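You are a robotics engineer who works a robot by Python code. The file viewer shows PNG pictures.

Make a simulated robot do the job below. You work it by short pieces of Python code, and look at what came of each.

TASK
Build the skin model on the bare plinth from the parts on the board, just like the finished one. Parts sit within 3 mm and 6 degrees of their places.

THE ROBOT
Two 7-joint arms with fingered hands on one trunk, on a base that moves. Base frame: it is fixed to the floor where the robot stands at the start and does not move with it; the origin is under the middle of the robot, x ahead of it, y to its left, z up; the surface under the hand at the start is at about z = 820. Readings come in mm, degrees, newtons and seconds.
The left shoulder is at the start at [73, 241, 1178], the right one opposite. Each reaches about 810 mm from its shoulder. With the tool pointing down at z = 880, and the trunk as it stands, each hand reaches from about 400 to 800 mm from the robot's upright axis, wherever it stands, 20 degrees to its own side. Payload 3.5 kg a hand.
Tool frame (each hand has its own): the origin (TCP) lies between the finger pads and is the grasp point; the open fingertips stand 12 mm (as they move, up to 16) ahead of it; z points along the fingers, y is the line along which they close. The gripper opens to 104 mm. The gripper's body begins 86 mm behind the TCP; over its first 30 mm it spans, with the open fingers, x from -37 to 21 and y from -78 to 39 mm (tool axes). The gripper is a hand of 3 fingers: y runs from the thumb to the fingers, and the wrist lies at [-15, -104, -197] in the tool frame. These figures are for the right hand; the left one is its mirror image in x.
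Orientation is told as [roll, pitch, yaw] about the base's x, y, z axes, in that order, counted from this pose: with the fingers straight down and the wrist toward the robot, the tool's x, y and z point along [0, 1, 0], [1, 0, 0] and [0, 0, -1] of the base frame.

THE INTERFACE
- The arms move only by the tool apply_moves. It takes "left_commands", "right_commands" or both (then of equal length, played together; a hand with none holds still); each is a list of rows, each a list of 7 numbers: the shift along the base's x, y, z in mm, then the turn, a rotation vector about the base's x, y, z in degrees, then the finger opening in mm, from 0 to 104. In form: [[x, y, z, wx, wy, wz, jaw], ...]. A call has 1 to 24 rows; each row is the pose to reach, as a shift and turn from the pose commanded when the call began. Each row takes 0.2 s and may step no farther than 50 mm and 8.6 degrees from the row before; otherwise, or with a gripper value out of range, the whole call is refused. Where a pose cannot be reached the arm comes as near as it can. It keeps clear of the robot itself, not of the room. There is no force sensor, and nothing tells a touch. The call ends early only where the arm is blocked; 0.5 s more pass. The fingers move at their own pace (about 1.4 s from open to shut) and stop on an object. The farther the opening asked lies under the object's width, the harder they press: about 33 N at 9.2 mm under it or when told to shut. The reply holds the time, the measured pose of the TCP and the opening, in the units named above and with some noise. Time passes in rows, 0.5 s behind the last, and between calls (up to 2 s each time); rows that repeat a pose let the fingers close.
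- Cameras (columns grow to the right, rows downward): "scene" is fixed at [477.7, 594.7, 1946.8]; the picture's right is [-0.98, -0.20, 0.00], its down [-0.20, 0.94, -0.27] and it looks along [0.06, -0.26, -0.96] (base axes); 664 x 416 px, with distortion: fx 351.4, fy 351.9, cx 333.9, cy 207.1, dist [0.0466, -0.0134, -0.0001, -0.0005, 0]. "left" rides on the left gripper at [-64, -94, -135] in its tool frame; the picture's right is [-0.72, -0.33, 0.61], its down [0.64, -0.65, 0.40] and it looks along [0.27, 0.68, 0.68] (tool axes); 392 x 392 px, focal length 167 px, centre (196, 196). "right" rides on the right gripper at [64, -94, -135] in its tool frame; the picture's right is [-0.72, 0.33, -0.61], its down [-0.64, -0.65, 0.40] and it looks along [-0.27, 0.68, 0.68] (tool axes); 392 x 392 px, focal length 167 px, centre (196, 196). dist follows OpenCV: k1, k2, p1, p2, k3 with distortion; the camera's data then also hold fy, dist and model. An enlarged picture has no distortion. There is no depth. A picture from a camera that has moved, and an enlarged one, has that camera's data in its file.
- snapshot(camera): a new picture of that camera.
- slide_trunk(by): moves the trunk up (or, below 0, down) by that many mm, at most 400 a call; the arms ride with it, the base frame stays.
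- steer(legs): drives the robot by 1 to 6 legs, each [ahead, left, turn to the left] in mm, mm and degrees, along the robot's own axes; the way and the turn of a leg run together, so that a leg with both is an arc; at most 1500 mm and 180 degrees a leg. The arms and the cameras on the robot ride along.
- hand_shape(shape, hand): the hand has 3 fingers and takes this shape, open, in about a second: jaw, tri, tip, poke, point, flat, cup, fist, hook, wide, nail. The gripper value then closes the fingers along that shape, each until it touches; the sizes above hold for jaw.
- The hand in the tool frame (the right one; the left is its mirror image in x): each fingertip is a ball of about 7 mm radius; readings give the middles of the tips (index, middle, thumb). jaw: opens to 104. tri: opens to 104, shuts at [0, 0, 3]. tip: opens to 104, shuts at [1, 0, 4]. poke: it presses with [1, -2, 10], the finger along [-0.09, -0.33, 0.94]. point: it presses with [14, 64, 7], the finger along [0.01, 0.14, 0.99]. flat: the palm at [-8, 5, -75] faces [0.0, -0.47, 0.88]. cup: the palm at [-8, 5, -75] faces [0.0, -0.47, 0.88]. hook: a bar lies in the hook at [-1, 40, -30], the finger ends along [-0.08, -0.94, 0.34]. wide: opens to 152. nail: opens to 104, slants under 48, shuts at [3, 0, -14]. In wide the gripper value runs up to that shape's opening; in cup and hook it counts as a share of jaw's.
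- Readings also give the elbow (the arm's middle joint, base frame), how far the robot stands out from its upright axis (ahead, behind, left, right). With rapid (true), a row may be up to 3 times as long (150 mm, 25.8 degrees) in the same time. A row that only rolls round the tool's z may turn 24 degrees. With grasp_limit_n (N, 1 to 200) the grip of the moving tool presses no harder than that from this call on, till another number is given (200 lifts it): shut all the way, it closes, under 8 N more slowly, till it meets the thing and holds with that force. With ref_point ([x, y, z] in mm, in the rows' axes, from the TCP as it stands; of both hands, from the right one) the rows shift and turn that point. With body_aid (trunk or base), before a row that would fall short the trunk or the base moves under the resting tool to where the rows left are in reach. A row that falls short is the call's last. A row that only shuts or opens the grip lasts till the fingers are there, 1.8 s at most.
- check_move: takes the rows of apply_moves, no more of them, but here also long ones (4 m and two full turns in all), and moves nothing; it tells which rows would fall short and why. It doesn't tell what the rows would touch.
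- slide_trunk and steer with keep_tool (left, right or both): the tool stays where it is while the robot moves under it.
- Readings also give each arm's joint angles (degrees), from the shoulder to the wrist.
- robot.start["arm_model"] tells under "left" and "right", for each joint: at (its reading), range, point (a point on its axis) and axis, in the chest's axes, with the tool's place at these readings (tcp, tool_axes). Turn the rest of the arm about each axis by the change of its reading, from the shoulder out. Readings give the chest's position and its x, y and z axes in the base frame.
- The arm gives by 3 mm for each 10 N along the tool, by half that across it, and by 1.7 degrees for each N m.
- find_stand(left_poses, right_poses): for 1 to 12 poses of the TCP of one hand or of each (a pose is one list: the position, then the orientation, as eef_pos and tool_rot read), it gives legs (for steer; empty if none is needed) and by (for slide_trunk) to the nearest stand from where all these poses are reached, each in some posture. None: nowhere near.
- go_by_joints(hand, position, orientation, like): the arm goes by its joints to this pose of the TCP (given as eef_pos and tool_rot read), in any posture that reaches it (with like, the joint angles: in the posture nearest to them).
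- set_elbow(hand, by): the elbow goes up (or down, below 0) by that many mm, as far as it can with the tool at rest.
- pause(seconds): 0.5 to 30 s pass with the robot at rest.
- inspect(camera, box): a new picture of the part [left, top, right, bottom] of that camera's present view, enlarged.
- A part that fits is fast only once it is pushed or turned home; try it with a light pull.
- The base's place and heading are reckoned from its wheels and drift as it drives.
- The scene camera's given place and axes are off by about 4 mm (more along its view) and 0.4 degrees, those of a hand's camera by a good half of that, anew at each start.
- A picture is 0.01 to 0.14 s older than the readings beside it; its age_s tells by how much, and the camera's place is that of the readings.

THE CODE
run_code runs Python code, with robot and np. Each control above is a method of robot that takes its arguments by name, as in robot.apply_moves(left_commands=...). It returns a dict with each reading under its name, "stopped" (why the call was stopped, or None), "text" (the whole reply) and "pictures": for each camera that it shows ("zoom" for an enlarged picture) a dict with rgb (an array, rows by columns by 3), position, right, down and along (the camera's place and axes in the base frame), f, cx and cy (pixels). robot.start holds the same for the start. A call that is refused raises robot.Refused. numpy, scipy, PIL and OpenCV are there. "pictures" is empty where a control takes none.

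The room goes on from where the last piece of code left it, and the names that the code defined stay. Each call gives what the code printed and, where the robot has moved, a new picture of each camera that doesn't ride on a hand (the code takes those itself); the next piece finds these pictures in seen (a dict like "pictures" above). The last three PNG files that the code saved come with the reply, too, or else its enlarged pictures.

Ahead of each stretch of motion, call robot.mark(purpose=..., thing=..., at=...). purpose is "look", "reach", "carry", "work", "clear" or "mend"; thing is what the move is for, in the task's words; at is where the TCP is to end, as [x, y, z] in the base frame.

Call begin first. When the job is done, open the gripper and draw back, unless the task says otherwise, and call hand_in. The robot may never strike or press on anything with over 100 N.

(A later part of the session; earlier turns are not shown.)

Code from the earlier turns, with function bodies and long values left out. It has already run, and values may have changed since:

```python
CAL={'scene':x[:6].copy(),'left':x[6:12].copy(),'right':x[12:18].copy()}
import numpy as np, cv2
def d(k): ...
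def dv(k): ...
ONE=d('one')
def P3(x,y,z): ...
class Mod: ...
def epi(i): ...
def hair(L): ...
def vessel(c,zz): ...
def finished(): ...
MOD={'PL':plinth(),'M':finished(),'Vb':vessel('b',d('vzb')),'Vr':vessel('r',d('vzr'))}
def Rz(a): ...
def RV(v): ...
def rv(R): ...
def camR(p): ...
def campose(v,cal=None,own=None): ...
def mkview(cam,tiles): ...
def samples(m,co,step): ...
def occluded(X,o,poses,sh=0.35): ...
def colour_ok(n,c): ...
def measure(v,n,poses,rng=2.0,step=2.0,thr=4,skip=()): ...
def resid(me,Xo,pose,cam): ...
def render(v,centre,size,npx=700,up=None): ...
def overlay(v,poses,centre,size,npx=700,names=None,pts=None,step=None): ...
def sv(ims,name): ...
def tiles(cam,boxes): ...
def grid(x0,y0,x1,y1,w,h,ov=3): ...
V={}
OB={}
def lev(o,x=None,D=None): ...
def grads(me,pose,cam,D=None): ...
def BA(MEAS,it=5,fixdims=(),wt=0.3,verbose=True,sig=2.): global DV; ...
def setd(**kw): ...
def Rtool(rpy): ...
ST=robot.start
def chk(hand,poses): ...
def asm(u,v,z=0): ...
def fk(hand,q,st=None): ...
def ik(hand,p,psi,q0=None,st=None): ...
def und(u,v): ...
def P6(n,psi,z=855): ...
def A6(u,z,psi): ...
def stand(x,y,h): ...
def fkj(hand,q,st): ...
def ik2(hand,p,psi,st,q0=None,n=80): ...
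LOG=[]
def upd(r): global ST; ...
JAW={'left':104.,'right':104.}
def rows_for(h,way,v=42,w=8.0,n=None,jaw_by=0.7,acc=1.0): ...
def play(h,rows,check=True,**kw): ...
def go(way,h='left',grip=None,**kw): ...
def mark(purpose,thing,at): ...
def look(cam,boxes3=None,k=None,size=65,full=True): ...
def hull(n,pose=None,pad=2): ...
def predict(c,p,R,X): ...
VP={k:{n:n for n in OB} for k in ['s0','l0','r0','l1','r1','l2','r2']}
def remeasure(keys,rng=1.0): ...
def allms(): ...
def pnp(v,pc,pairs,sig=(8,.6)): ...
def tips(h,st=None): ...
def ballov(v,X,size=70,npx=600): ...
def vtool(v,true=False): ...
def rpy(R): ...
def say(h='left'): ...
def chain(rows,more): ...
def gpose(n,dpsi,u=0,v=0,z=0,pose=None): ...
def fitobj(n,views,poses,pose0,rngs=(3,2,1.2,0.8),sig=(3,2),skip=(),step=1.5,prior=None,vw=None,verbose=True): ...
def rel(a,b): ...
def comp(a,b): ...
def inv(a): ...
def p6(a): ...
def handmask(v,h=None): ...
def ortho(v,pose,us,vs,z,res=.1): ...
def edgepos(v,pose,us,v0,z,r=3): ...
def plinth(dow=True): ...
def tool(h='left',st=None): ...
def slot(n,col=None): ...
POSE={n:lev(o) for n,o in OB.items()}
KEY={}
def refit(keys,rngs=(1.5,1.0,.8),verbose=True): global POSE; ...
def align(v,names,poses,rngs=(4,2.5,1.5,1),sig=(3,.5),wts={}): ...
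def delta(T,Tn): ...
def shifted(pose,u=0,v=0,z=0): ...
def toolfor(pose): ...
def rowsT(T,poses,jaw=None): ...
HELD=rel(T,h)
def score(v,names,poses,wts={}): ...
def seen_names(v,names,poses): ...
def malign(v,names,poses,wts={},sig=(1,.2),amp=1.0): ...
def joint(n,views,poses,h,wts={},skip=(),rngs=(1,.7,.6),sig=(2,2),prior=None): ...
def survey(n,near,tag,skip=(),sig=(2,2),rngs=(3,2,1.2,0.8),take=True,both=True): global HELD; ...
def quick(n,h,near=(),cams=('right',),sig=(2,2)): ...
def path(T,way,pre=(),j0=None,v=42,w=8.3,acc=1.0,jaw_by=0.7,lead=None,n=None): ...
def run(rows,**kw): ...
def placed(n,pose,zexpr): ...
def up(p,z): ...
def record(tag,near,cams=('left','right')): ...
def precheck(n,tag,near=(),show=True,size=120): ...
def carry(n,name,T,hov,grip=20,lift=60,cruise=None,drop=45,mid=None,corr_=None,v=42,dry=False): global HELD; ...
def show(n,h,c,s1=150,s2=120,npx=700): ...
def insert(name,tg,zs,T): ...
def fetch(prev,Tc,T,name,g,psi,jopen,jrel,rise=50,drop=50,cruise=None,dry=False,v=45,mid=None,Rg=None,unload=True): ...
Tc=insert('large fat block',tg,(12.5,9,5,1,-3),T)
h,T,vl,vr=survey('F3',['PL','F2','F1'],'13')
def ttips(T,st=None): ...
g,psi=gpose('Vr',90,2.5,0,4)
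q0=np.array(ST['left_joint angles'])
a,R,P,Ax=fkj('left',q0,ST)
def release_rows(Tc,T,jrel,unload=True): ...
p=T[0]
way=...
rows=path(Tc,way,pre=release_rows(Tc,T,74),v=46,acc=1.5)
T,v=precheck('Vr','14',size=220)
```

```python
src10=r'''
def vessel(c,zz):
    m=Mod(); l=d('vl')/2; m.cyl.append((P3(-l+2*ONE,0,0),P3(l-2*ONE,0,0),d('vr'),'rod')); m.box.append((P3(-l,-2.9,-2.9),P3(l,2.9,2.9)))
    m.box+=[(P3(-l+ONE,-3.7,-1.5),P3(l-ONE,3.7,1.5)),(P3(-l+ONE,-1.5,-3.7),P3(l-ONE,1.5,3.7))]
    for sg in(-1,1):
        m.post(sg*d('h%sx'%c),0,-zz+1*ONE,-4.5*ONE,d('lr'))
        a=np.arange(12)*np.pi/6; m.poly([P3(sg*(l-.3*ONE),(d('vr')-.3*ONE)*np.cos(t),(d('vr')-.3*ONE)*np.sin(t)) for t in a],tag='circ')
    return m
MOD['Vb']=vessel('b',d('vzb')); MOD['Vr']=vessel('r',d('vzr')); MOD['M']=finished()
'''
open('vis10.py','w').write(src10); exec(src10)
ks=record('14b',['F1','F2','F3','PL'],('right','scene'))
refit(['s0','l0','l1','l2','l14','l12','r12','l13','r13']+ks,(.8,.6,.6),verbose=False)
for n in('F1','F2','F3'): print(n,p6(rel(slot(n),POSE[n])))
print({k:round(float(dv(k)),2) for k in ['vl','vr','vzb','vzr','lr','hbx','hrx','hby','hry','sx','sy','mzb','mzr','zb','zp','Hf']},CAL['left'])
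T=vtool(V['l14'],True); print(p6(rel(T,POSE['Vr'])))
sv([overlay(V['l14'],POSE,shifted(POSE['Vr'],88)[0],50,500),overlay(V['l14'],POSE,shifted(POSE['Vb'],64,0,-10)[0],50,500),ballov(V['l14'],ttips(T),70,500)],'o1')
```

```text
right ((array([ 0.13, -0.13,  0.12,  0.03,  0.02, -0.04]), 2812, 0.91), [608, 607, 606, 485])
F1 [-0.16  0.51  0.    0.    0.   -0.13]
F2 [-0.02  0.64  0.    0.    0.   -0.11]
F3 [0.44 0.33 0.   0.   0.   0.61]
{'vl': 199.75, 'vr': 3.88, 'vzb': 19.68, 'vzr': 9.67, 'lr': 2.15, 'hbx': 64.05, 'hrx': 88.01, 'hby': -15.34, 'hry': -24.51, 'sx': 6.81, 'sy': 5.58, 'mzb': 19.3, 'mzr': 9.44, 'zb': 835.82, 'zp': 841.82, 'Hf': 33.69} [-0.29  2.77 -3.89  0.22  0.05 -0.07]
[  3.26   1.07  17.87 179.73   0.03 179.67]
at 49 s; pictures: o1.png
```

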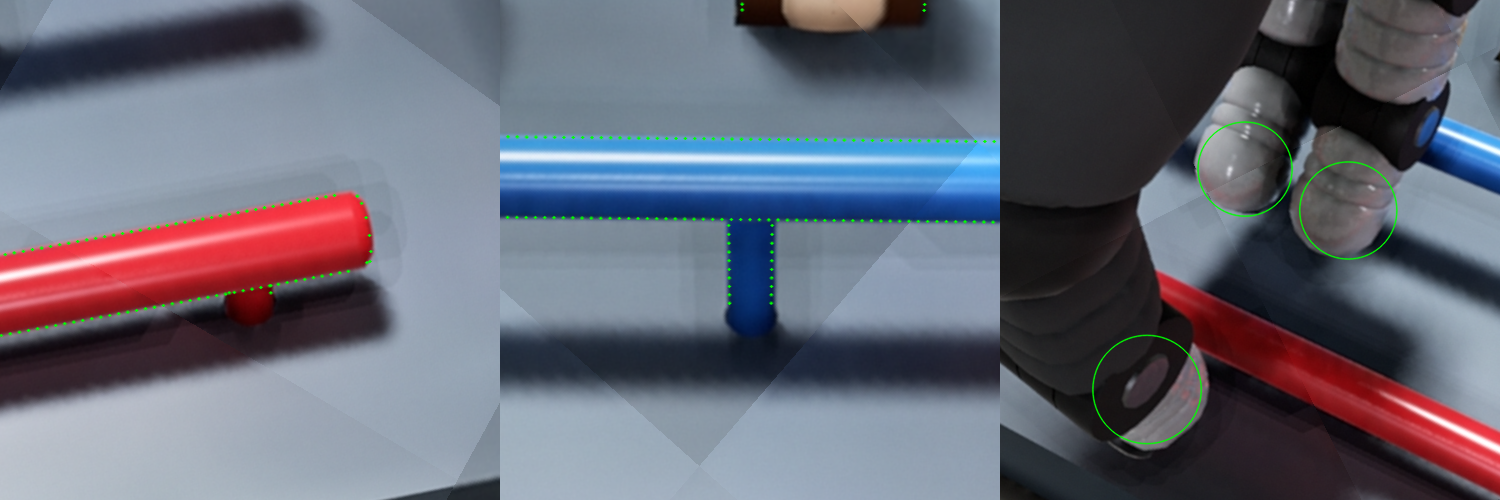

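```python
Hn=(np.array([2.5,-.3,4.0]),rel((np.zeros(3),Rtool([0,0,90])),(np.zeros(3),np.eye(3)))[1])
Tg=comp(POSE['Vr'],inv(Hn)); dl=delta(T,Tg); print(dl)
rows=[list(dl*[1,1,.6,1,1,1])+[22],list(dl)+[20],list(dl)+[20],list(dl)+[0]]
play('left',rows,grasp_limit_n=12); say()
def gripcheck(n,tag,near=(),size=120,skip=(),sig=(1.5,2)):
    global HELD
    v=look('left',[hull(n,pad=4)]+[hull(k) for k in near],'l'+tag); handmask(v); st=[k for k in POSE if k!=n]; v['tiles']+=look('left',[hull(k) for k in st],size=130)['tiles']
    print(' left',malign(v,st,POSE,{**{k:.5 for k in POSE},'M':.1})); T=vtool(v,True)
    h=fitobj(n,[v],POSE,POSE[n],sig=sig,skip=skip,rngs=(2,1.2,.8)); HELD=rel(T,h); print(' moved',p6(rel(POSE[n],h)),'in hand',p6(HELD))
    VP['l'+tag]={a:KEY.get(a,a) for a in st}; v['extra']={n:h}
    sv([overlay(v,{**POSE,n:h},(h[0]+T[0])/2,size,700)],'o2'); return T,h,v
T,h,v=gripcheck('Vr','15',size=200)
```

```text
[  1.33   0.99 -13.86  -0.08   0.26   0.33]
t 50.4 left [436.15 378.9  850.17] [ 0.02 -0.19  9.51] jaw 14.6 [[-6.6, 8.5, 2.3], [10.3, 10.8, 1.7], [-0.5, -9.2, 0.8]] q [97, 116, -121, 132, 29, -46, 70] base [-1.8, -2.6, -16.9] chest z 1183.3
 left ((array([-0.39, -0.38, -0.26,  0.06, -0.06,  0.08]), 1167, 0.86), [448, 447, 310, 245])
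 fit Vr [('l', 189, 0.44)] sd [0.35 0.22 0.45 0.47 1.89 0.27]
 moved [ 0.04  0.97  0.75  0.17 -0.22 -0.2 ] in hand [   2.32   -0.16    3.87  179.93    0.35 -179.59]
at 50 s; pictures: scene, o2.png
```

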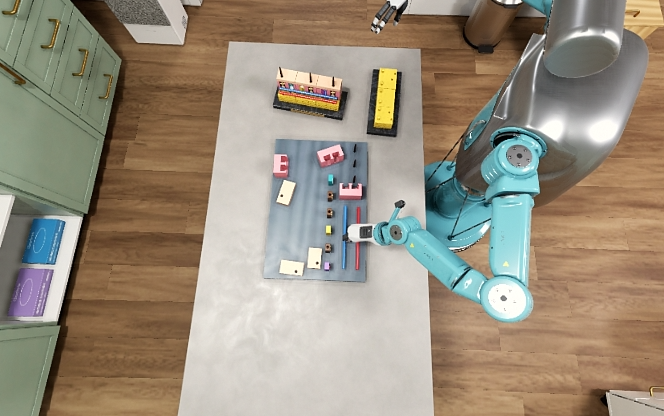

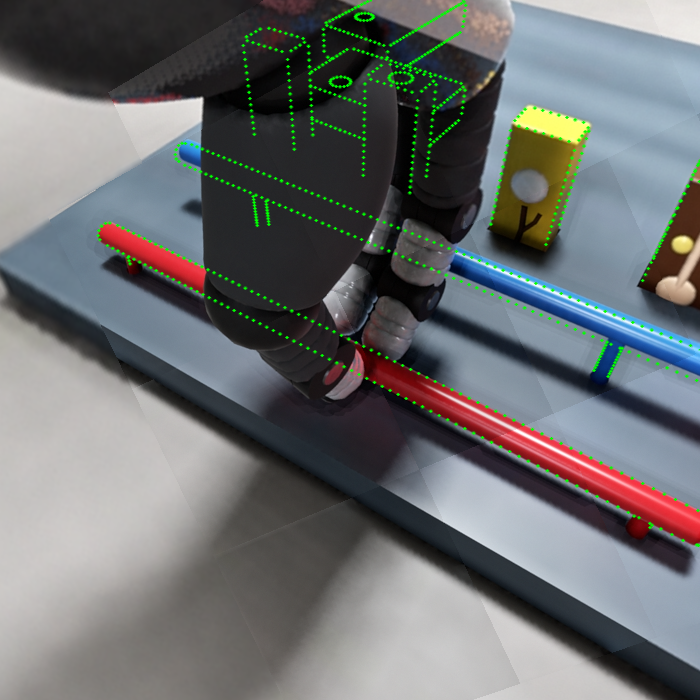

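```python
mark('carry','red vessel',toolfor(slot('Vr'))[0])
play('left',[[0,0,z,0,0,0,0] for z in (3,8,15,22,26)]); say()
POSE.pop('Vr')
v=look('left',[hull('Vr',comp(tool(),HELD),4)],'tmp'); handmask(v); T=vtool(v,True)
MOD['Vr']=vessel('r',16*ONE)
h=fitobj('Vr',[v],POSE,comp(T,HELD),sig=(2,3),rngs=(3,2,1.2,.8)); print(p6(rel(T,h)))
P={**POSE,'Vr':h}; sv([overlay(v,P,shifted(h,88,0,-8)[0],50,600),overlay(v,P,shifted(h,-88,0,-8)[0],60,600),ballov(v,ttips(T),60,600)],'o1')
```

```text
t 51.9 left [438.21 377.76 874.29] [ 0.05 -0.18  9.48] jaw 0.1 [[-6.2, 4.6, 4.8], [10.8, 4.7, 4.1], [-0.6, -5.2, 4.0]] q [96, 118, -115, 135, 36, -49, 65] base [-1.8, -2.6, -16.9] chest z 1183.4
 fit Vr [] sd [2. 2. 2. 3. 3. 3.]
[   2.32   -0.16    3.87  179.93    0.35 -179.59]
at 52 s; pictures: scene, o1.png
```

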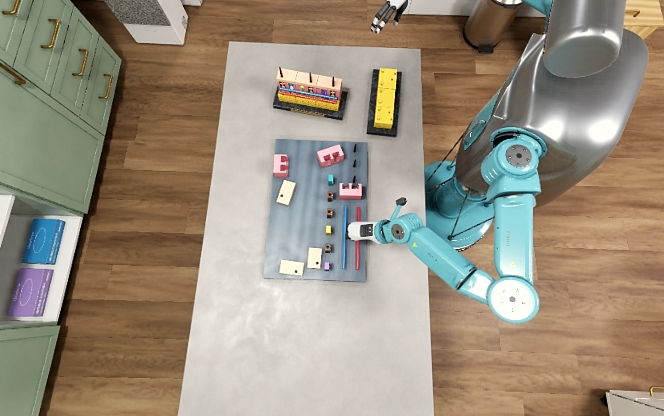

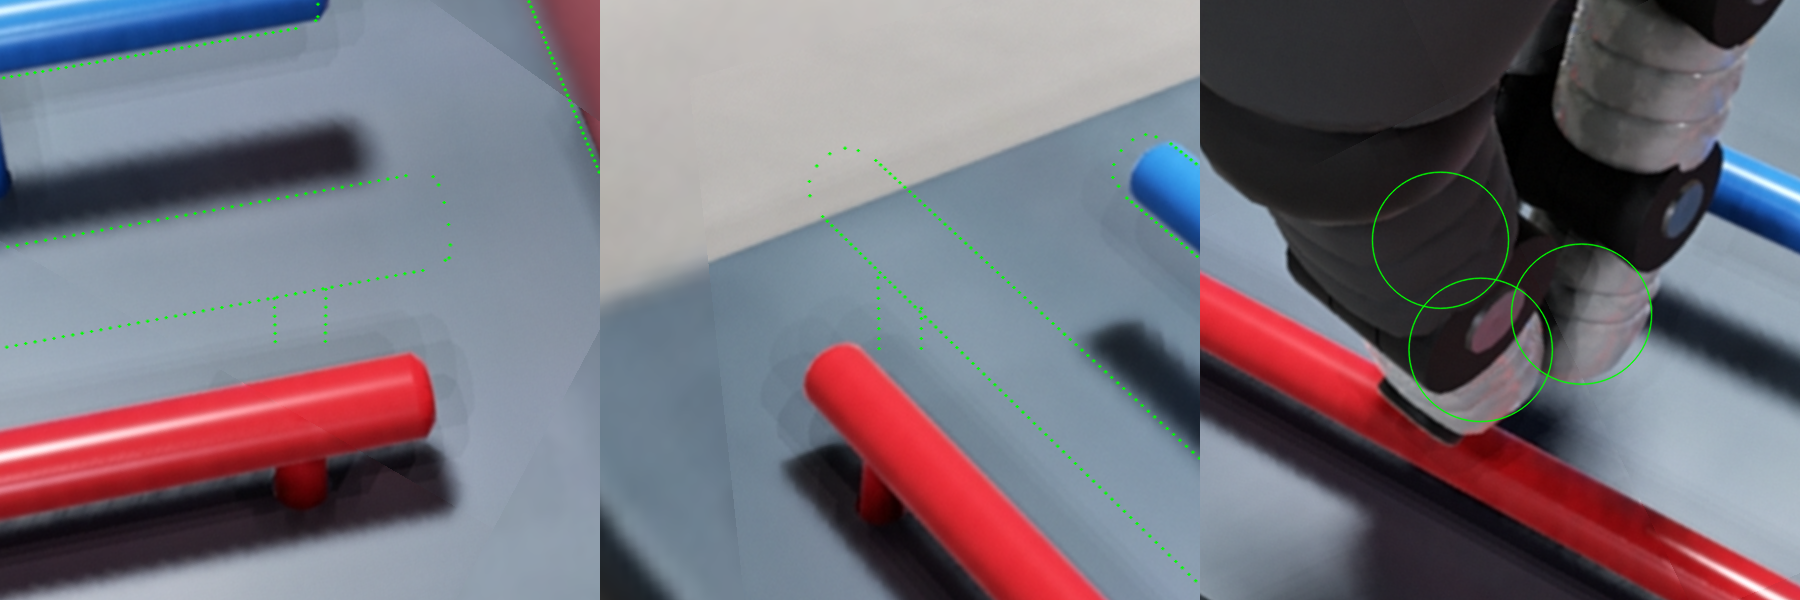

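```python
MOD['Vr']=vessel('r',d('vzr')); POSE['Vr']=lev(OB['Vr'])
v15=V['l15']; T15=vtool(v15,True)
vr=look('right',[hull('Vr',pad=25)],'tmp2'); vr['own']=V['r14b']['own'].copy(); vr['tiles']+=look('right',[hull(k) for k in POSE],size=130)['tiles']; malign(vr,list(POSE),POSE)
T,v=precheck('Vr','16',show=False)
print(p6(rel(POSE['Vr'],fitobj('Vr',[v,vr],POSE,POSE['Vr'],rngs=(1.5,1,.8)))))
sv([ballov(v15,ttips(T15,v15['st']),50,600),render(v15,ttips(T15,v15['st']).mean(0),50,600)[0],ballov(vr,ttips(T),80,600)],'o1')
for l in LOG[-4:]: print(l['time_s'],l['left_grip_width'],l['left_fingertips'],l['left_eef_pos'])
```

```text
left ((array([-1.53,  0.31, -0.57,  0.07, -0.05,  0.02]), 1295, 0.78), [517, 505, 460, 196])
 tool true [437.77 378.06 875.54] [ 0.12 -0.24  9.43] part in tool [   2.38   -2.1    30.05  179.76    0.12 -179.82]
 fit Vr [('l', 260, 0.76), ('r', 270, 0.84)] sd [0.06 0.24 0.08 0.21 1.27 0.04]
[-1.31  1.6  -0.62 -3.29 -0.14 -0.05]
43.8 51.7 [[-5.7, 33.0, 4.6], [11.1, 33.9, 3.8], [0.0, -36.5, 2.8]] [438.2, -189.9, 870.4]
49.1 26.4 [[-6.6, 19.9, 3.9], [10.7, 19.7, 4.4], [0.3, -21.1, 3.8]] [433.8, 377.0, 862.4]
50.4 14.6 [[-6.6, 8.5, 2.3], [10.3, 10.8, 1.7], [-0.5, -9.2, 0.8]] [435.8, 379.9, 851.0]
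51.9 0.1 [[-6.2, 4.6, 4.8], [10.8, 4.7, 4.1], [-0.6, -5.2, 4.0]] [438.6, 378.6, 874.4]
at 52 s; pictures: o1.png
```

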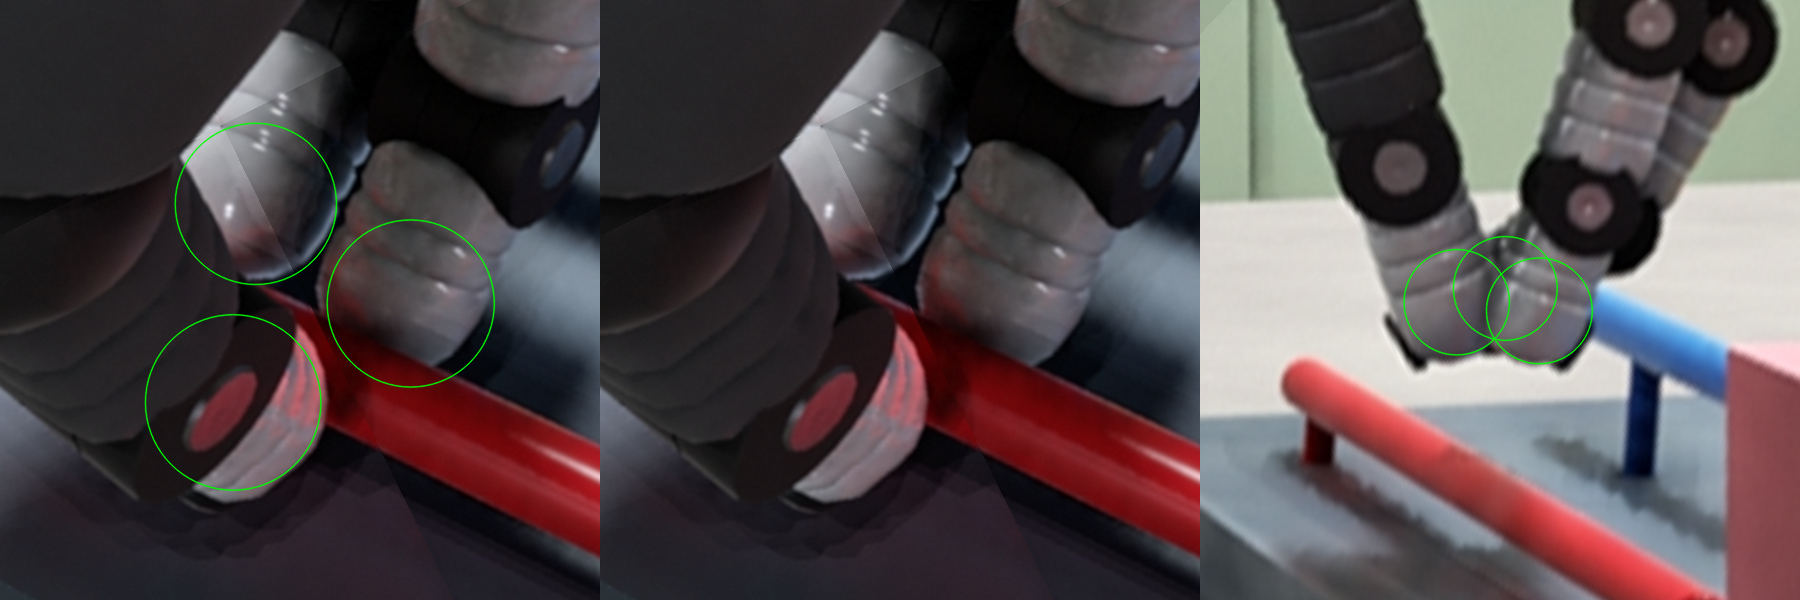

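```python
v['names']=[k for k in v['names'] if k!='Vr']; vr['names']=[k for k in vr['names'] if k!='Vr']
P={k:a for k,a in POSE.items() if k!='Vr'}
for w in (v,vr): print(malign(w,list(P),POSE,{'M':.1,'Vb':2}))
h=fitobj('Vr',[v,vr],P,POSE['Vr'],rngs=(2,1.5,1,.8),sig=(2,2,2,1,8,1)); h=joint('Vr',[v,vr],P,h,{'Vb':2},sig=(2,2,2,1,8,1)); print(p6(rel(POSE['Vr'],h)))
T=vtool(v,True); print(p6(rel(T,h)))
sv([overlay(v,{**P,'Vr':h},shifted(h,88,0,-4)[0],50,600),overlay(v,{**P,'Vr':h},shifted(h,-88,0,-4)[0],50,600),overlay(vr,{**P,'Vr':h},shifted(h,40,10,0)[0],80,600)],'o1')
```

```text
((array([-1.54,  0.29, -0.58,  0.07, -0.05,  0.02]), 1281, 0.76), [1072, 1071, 1064, 720])
((array([ 0.15, -0.23, -0.08,  0.03,  0.09, -0.14]), 2619, 1.13), [1444, 1443, 1443, 1430])
 fit Vr [('l', 269, 0.7), ('r', 269, 0.81)] sd [0.06 0.18 0.08 0.21 1.24 0.04]
 joint [('l', 'Vb', 75, 0.7), ('l', 'Vr', 267, 0.7), ('r', 'Vb', 69, 2.4), ('r', 'Vr', 266, 0.8)] sd [0.08 0.16 0.11 0.22 1.34 0.04]
[-0.27  1.35 -0.21 -5.82 -0.02  0.04]
[   2.66   -0.77   30.23  173.94    0.13 -179.85]
at 52 s; pictures: o1.png
```

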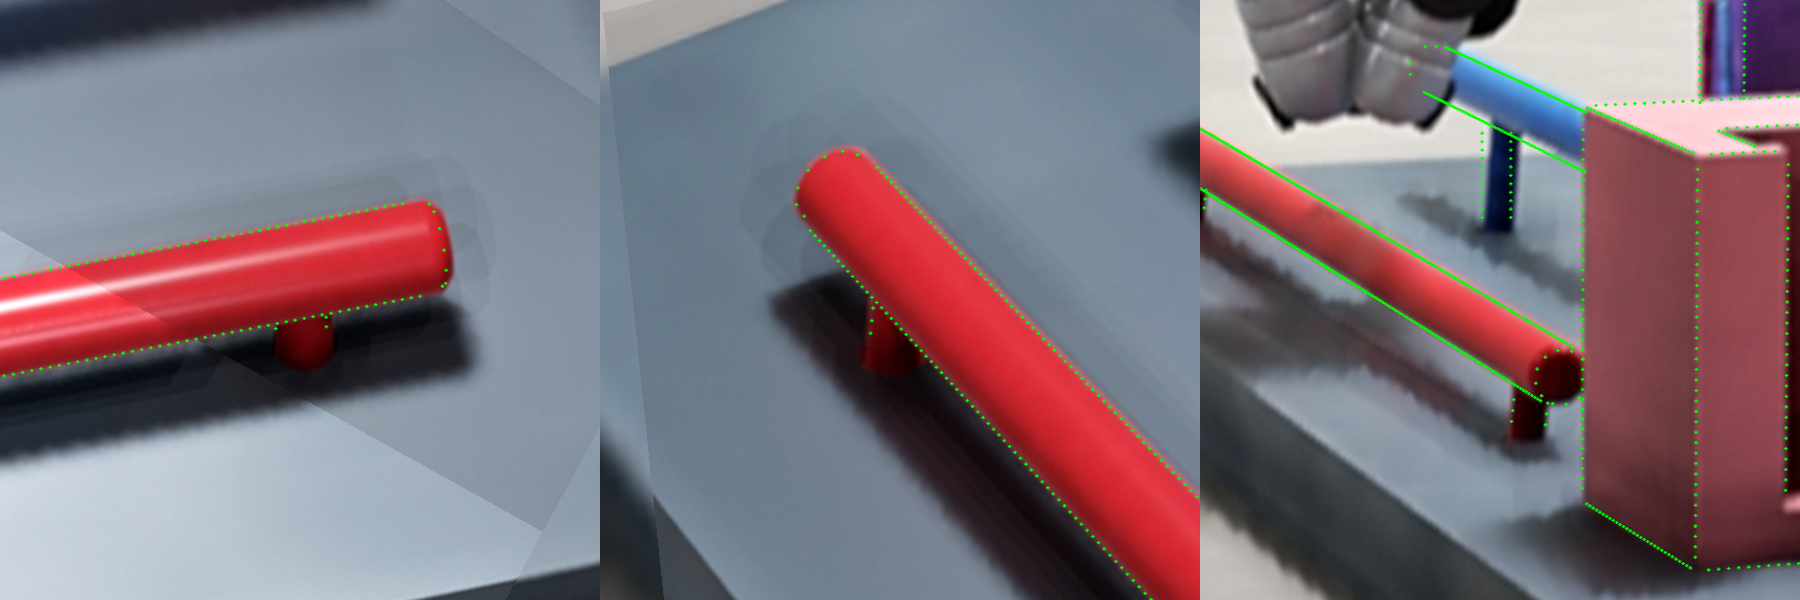

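```python
POSE['Vr']=h
hl=(h[0]+POSE['Vr'][1]@[0,-.6,0],Rz(p6(h)[5]))
Hn=(np.array([2.5,-.3,1.7]),Hn[1]); Tg=comp(hl,inv(Hn)); dl=delta(T,Tg); print(dl)
mark('mend','red vessel',Tg[0])
rows=[list(dl*[1,1,.15,1,1,1])+[22],list(dl*[1,1,.45,1,1,1])+[22],list(dl*[1,1,.8,1,1,1])+[22],list(dl)+[22],list(dl)+[22]]
play('left',rows); say()
v=look('left',[hull('Vr',pad=4)],'tmp'); handmask(v); v['tiles']+=look('left',[hull(k) for k in POSE],size=130)['tiles']; print(malign(v,list(POSE),POSE,{'M':.1})); T=vtool(v,True); print(p6(rel(T,h)))
vr2=look('right',[hull('Vr',pad=15)],'tmp2'); vr2['tiles']+=look('right',[hull(k) for k in POSE],size=130)['tiles']; malign(vr2,list(POSE),POSE)
sv([ballov(v,ttips(T),60,600),ballov(vr2,ttips(T),70,600)],'o1')
```

```text
[ -0.97   0.06 -28.46  -0.14   0.22  -0.15]
t 53.6 left [435.95 377.33 847.96] [ 0.09 -0.12  9.49] jaw 21.3 [[-6.8, 18.2, 4.3], [11.2, 15.2, 3.7], [-0.3, -18.9, 2.9]] q [97, 116, -122, 132, 29, -46, 70] base [-1.8, -2.6, -16.9] chest z 1184.1
((array([-0.54, -0.14, -0.46, -0.11, -0.  , -0.06]), 1273, 0.84), [954, 953, 934, 434])
[   2.93    1.16    2.94  174.1     0.09 -179.8 ]
at 54 s; pictures: scene, o1.png
```

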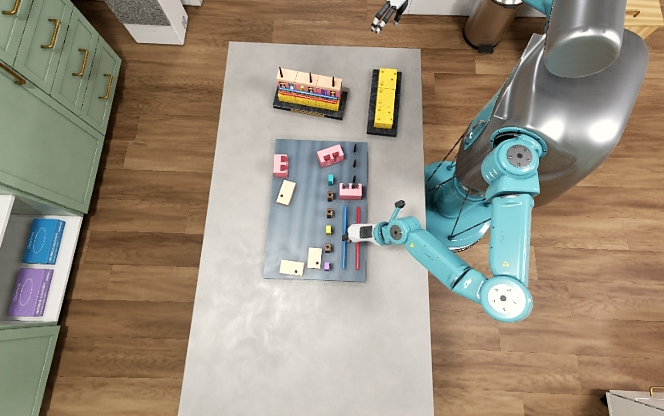

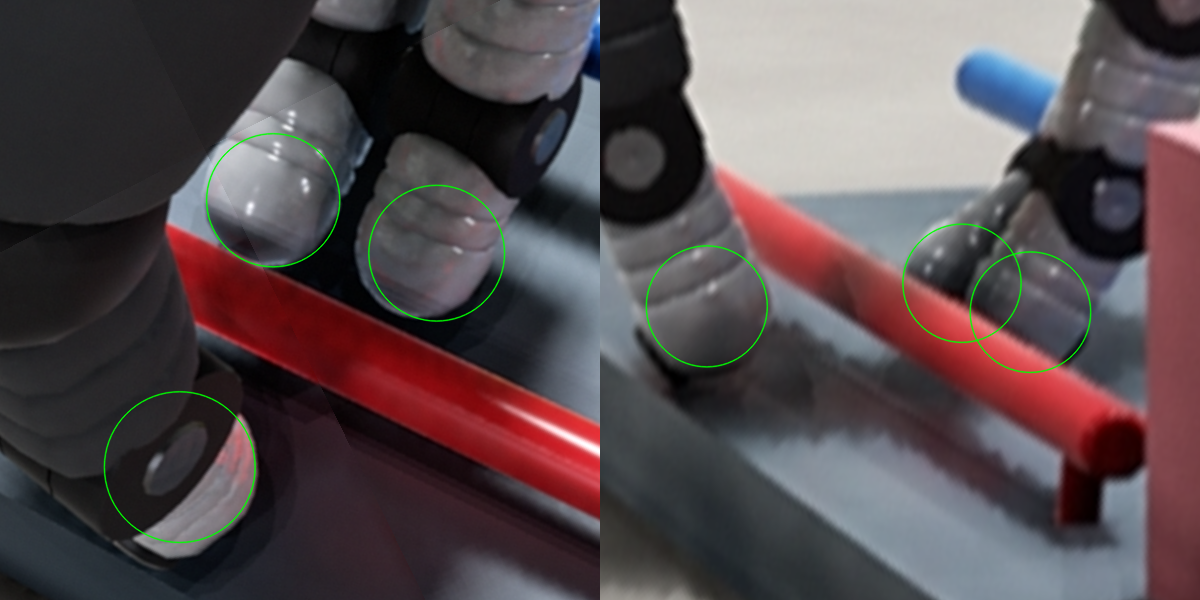

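```python
dl=np.r_[T[1]@[0,.9,1.3],0,0,0]
play('left',[list(dl)+[22],list(dl)+[0],list(dl)+[0],list(dl)+[0]],grasp_limit_n=8); say()
T,h,v=gripcheck('Vr','17',size=200,sig=(1.5,1.5,1.5,1,8,1))
vr2=look('right',[hull('Vr',pad=15)],'tmp2'); vr2['tiles']+=look('right',[hull(k) for k in POSE],size=130)['tiles']; malign(vr2,[k for k in POSE if k!='Vr'],POSE)
h=fitobj('Vr',[v,vr2],POSE,h,rngs=(1.5,1,.8),sig=(2,2,2,1,8,1)); HELD=rel(T,h); print(p6(HELD),p6(rel(lev(OB['Vr']),h)))
sv([ballov(v,ttips(T),60,600),ballov(vr2,ttips(T),70,600)],'o1')
```

```text
t 54.9 left [437.82 377.49 848.74] [-0.04  0.39  9.39] jaw 0.0 [[-5.0, 5.6, 5.6], [11.3, 6.5, 4.7], [-0.7, -13.5, 5.3]] q [97, 116, -121, 132, 30, -46, 70] base [-1.8, -2.6, -16.9] chest z 1184.2
 left ((array([ 0.18,  0.02, -0.72, -0.02, -0.02,  0.03]), 1200, 0.82), [468, 467, 393, 201])
 fit Vr [('l', 132, 2.32)] sd [0.64 0.4  0.85 0.73 3.06 0.45]
 moved [ 0.96 -0.93  0.03  0.28 -0.3   0.9 ] in hand [  2.89  -1.68   3.78 174.85   0.19 179.18]
 fit Vr [('l', 138, 2.53), ('r', 138, 0.95)] sd [0.11 0.2  0.12 0.42 1.94 0.08]
[  2.1   -0.98   4.8  173.42  -1.16 178.29] [ 1.47  1.13 -1.1  -6.98  1.12  1.84]
at 55 s; pictures: scene, o2.png, o1.png
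```

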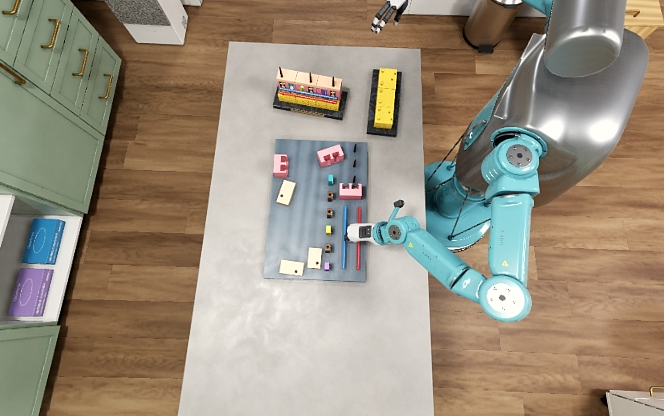

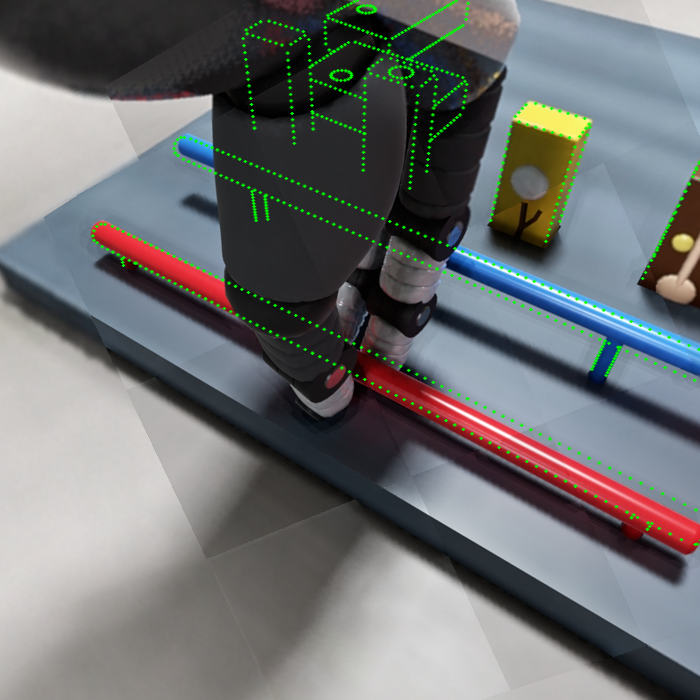

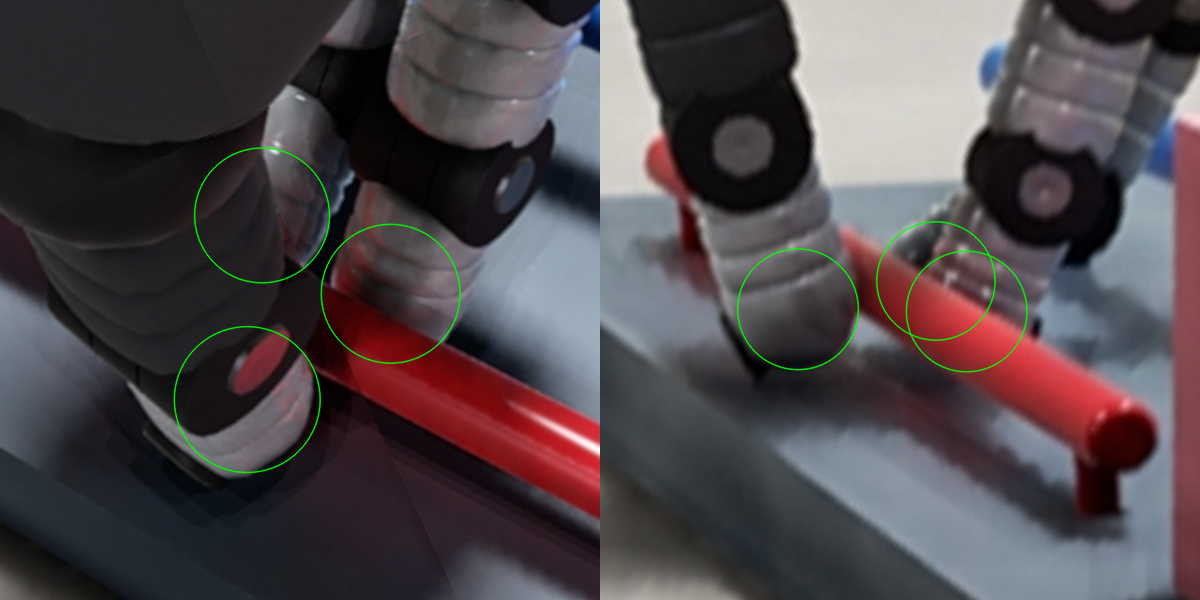

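```python
mark('carry','red vessel',toolfor(slot('Vr'))[0])
e=T[1]@[0,-1,0]
play('left',[list(e*k+[0,0,z])+[0,0,0,0] for k,z in ((.5,2),(1,4),(1.5,7),(1.5,12),(1.5,19),(1.5,26))]); say()
POSE.pop('Vr'); MOD['Vr']=vessel('r',15*ONE)
HELD=(np.array([2.5,0,2.]),Hn[1])
v=look('left',[hull('Vr',comp(tool(),HELD),6)],'tmp'); handmask(v); v['tiles']+=look('left',[hull(k) for k in POSE],size=130)['tiles']; malign(v,list(POSE),POSE,{'M':.1}); T=vtool(v,True)
vr2=look('right',[hull('Vr',comp(tool(),HELD),10)],'tmp2'); vr2['tiles']+=look('right',[hull(k) for k in POSE],size=130)['tiles']; malign(vr2,list(POSE),POSE)
h=fitobj('Vr',[v,vr2],POSE,comp(T,HELD),sig=(3,3,3,3,8,3),rngs=(5,3,2,1.2,.8)); print(p6(rel(T,h)))
P={**POSE,'Vr':h}; sv([overlay(v,P,shifted(h,88,0,-8)[0],50,600),overlay(v,P,shifted(h,-88,0,-8)[0],60,600),overlay(vr2,P,h[0],90,600,['Vr'])],'o1')
```

```text
t 56.6 left [435.88 377.65 871.69] [0.   0.26 9.45] jaw 1.0 [[-4.5, 4.5, 3.2], [11.3, 3.5, 2.0], [-0.4, -4.7, 2.5]] q [95, 118, -115, 134, 35, -48, 66] base [-1.8, -2.6, -16.9] chest z 1184.0
 fit Vr [('r', 10, 0.74)] sd [2.56 2.99 1.59 1.82 7.47 2.63]
[   2.52   -0.87    3.37  179.57   -0.47 -179.78]
at 57 s; pictures: scene, o1.png
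```

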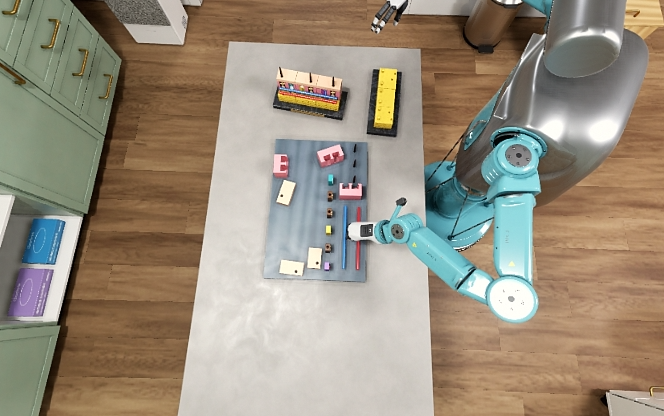

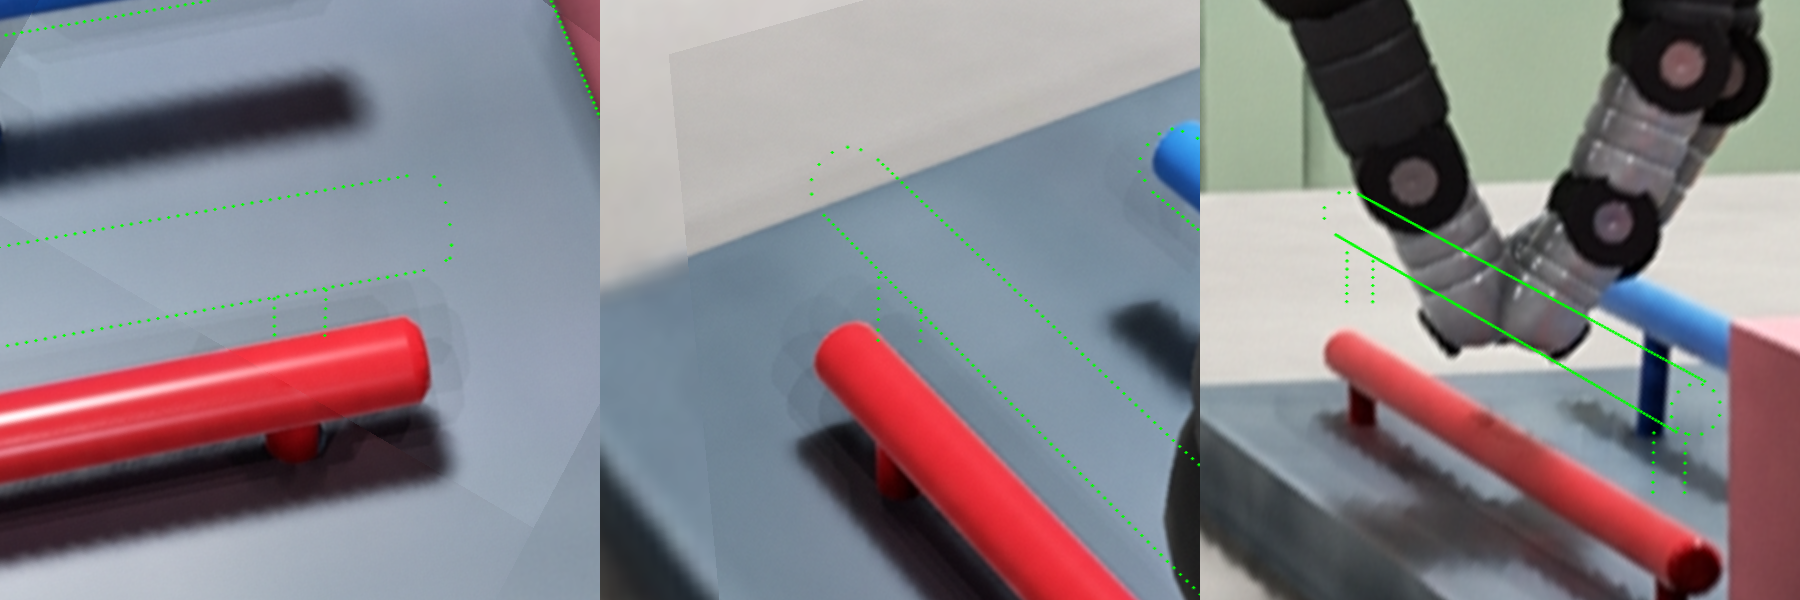

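```python
MOD['Vr']=vessel('r',d('vzr')); h0=lev(OB['Vr']); POSE['Vr']=h0
P={k:a for k,a in POSE.items() if k!='Vr'}
v=look('left',[hull('Vr',pad=4)],'tmp'); handmask(v); v['tiles']+=look('left',[hull(k) for k in POSE],size=130)['tiles']; malign(v,list(P),POSE,{'M':.1}); T=vtool(v,True)
vr2=look('right',[hull('Vr',pad=10)],'tmp2'); vr2['tiles']+=look('right',[hull(k) for k in POSE],size=130)['tiles']; malign(vr2,list(P),POSE)
vs=look('scene',[hull('Vr',pad=4)],'tmps')
h=fitobj('Vr',[v,vr2,vs],P,h0,rngs=(3,2,1.5,1,.8),sig=(2,2,2,1,8,1)); print(p6(rel(h0,h)),p6(rel(T,h)))
sv([render(v,shifted(h,88,0,-7)[0],30,450)[0],render(v,shifted(h,-88,0,-7)[0],30,450)[0],render(vr2,shifted(h,88,0,-5)[0],40,450)[0],render(vr2,shifted(h,-88,0,-5)[0],40,450)[0]],'o1')
```

```text
fit Vr [('l', 258, 1.04), ('r', 269, 1.05), ('s', 192, 0.51)] sd [0.04 0.11 0.05 0.2  1.18 0.03]
[-0.38 -0.03 -0.1  -0.26 -0.05  0.  ] [   3.25   -0.26   26.39  179.92    0.13 -179.86]
at 57 s; pictures: o1.png
```

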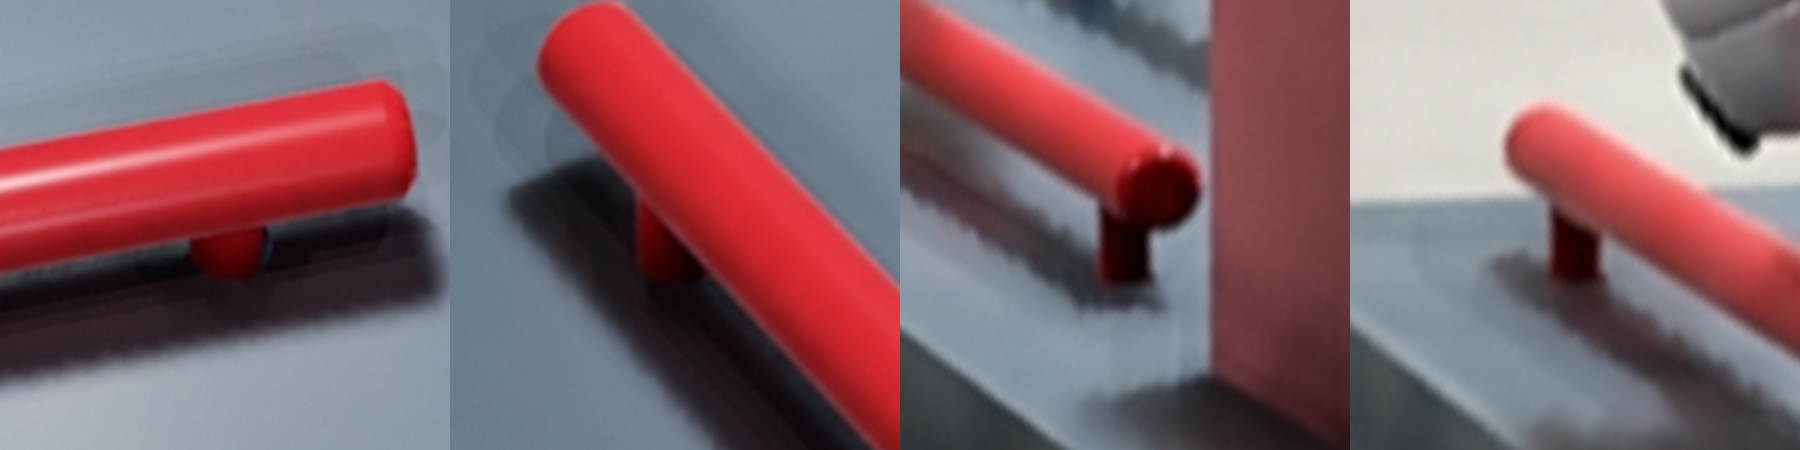

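```python
POSE['Vr']=h; hV=h
def both(n,h,stat=None,pad=6,fit=True,sig=(2,2,2,1,8,1),rngs=(3,2,1.2,.8)):
    P={k:a for k,a in POSE.items() if k!=n}
    v=look('left',[hull(n,h,pad)],'tmp'); handmask(v); v['tiles']+=look('left',[hull(k) for k in P],size=130)['tiles']; malign(v,list(P),{**P,n:h},{'M':.1}); T=vtool(v,True)
    w=look('right',[hull(n,h,pad+8)],'tmp2'); w['tiles']+=look('right',[hull(k) for k in P],size=130)['tiles']; malign(w,list(P),{**P,n:h},{'M':.1})
    if fit: h=fitobj(n,[v,w],P,h,rngs=rngs,sig=sig)
    print(' in tool',p6(rel(T,h))); return T,h,v,w
Hn=(np.array([2.5,0,3.0]),Hn[1]); Tg=comp((h[0],Rz(p6(h)[5])),inv(Hn)); dl=delta(T,Tg); print(dl)
mark('mend','red vessel',Tg[0])
play('left',[list(dl*[1,1,.15,1,1,1])+[16],list(dl*[1,1,.45,1,1,1])+[16],list(dl*[1,1,.8,1,1,1])+[16],list(dl)+[16],list(dl)+[16]],grasp_limit_n=200); say()
T,h,v,w=both('Vr',hV); print(p6(rel(hV,h)))
sv([ballov(v,ttips(T),60,600),ballov(w,ttips(T),60,600)],'o1')
```

```text
[ -0.47   0.72 -23.38  -0.05  -0.18  -0.14]
t 58.0 left [435.41 378.92 847.68] [-0.01  0.23  9.45] jaw 17.7 [[-5.9, 16.0, 4.3], [10.9, 15.2, 3.4], [-0.5, -15.8, 3.1]] q [97, 116, -121, 133, 30, -46, 69] base [-1.8, -2.6, -16.9] chest z 1181.3
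 fit Vr [('l', 206, 0.39), ('r', 180, 0.58)] sd [0.07 0.12 0.09 0.3  1.96 0.06]
 in tool [   1.34   -0.27    2.01 -176.65    0.24 -179.66]
[ 0.16 -0.21  0.6   3.41 -0.15 -0.14]
at 58 s; pictures: scene, o1.png
```

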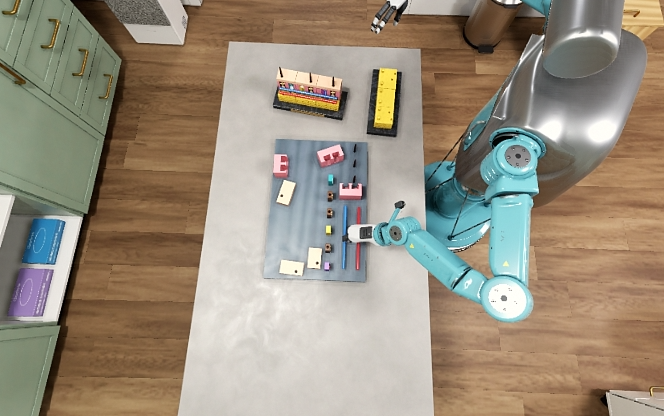

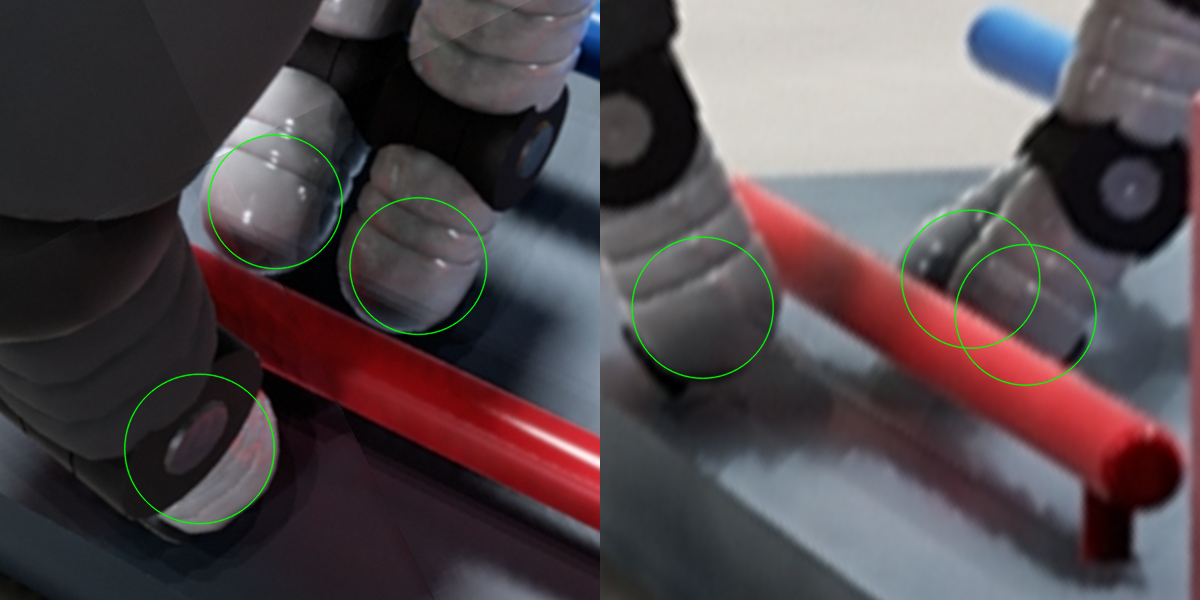

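```python
z=[0,0,.4,0,0,0]
play('left',[z+[11],z+[7],z+[3],z+[3],z+[3]]); say()
T,h,v,w=both('Vr',hV); print(p6(rel(hV,h)))
sv([ballov(v,ttips(T),60,600),ballov(w,ttips(T),60,600)],'o1')
```

```text
t 60.0 left [434.8  379.1  849.94] [0.01 0.09 9.34] jaw 8.2 [[-6.0, 9.0, 3.1], [10.9, 8.4, 3.2], [-0.1, -8.2, 0.1]] q [97, 117, -120, 133, 30, -46, 69] base [-1.8, -2.6, -16.9] chest z 1181.3
 fit Vr [('l', 194, 0.33), ('r', 154, 0.68)] sd [0.07 0.11 0.1  0.25 1.41 0.05]
 in tool [   0.06   -0.04    3.43  178.62    0.07 -179.5 ]
[ 0.67  0.63  0.68 -1.29  0.1  -0.1 ]
at 60 s; pictures: scene, o1.png
```

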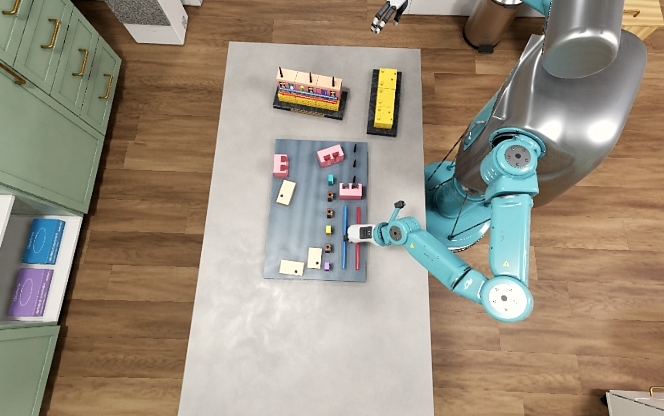

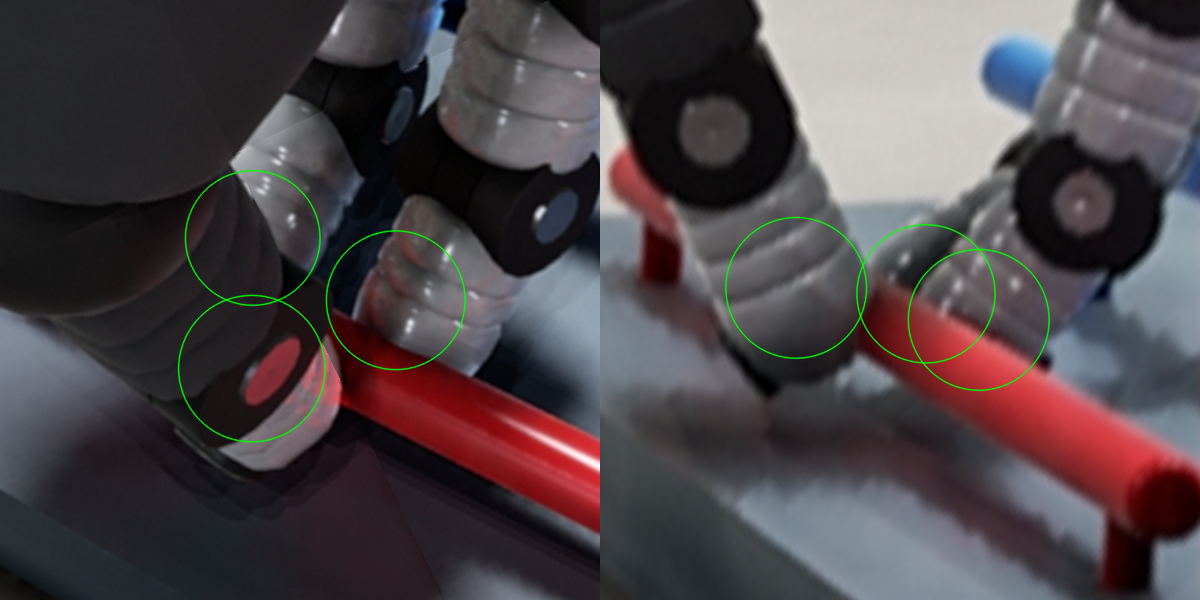

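```python
mark('carry','red vessel',toolfor(slot('Vr'))[0])
play('left',[[0,0,z,0,0,0,3] for z in (2,4,6.5)]); say()
T,h,v,w=both('Vr',shifted(hV,z=2),rngs=(4,3,2,1.2,.8)); print(p6(rel(hV,h)))
sv([ballov(v,ttips(T),60,600),ballov(w,ttips(T),60,600)],'o1')
```

```text
t 61.1 left [435.11 379.18 854.49] [0.   0.15 9.15] jaw 7.2 [[-6.0, 9.0, 3.1], [10.9, 8.4, 3.2], [-0.1, -8.2, 0.1]] q [96, 117, -119, 133, 32, -46, 68] base [-1.8, -2.6, -16.9] chest z 1181.3
 fit Vr [('l', 196, 0.75), ('r', 83, 2.77)] sd [0.14 0.13 0.18 0.36 2.24 0.09]
 in tool [  0.88   2.19   6.68 175.41   0.14 178.56]
[ 0.97  2.45  2.65 -4.43 -0.01  1.31]
at 61 s; pictures: scene, o1.png
```

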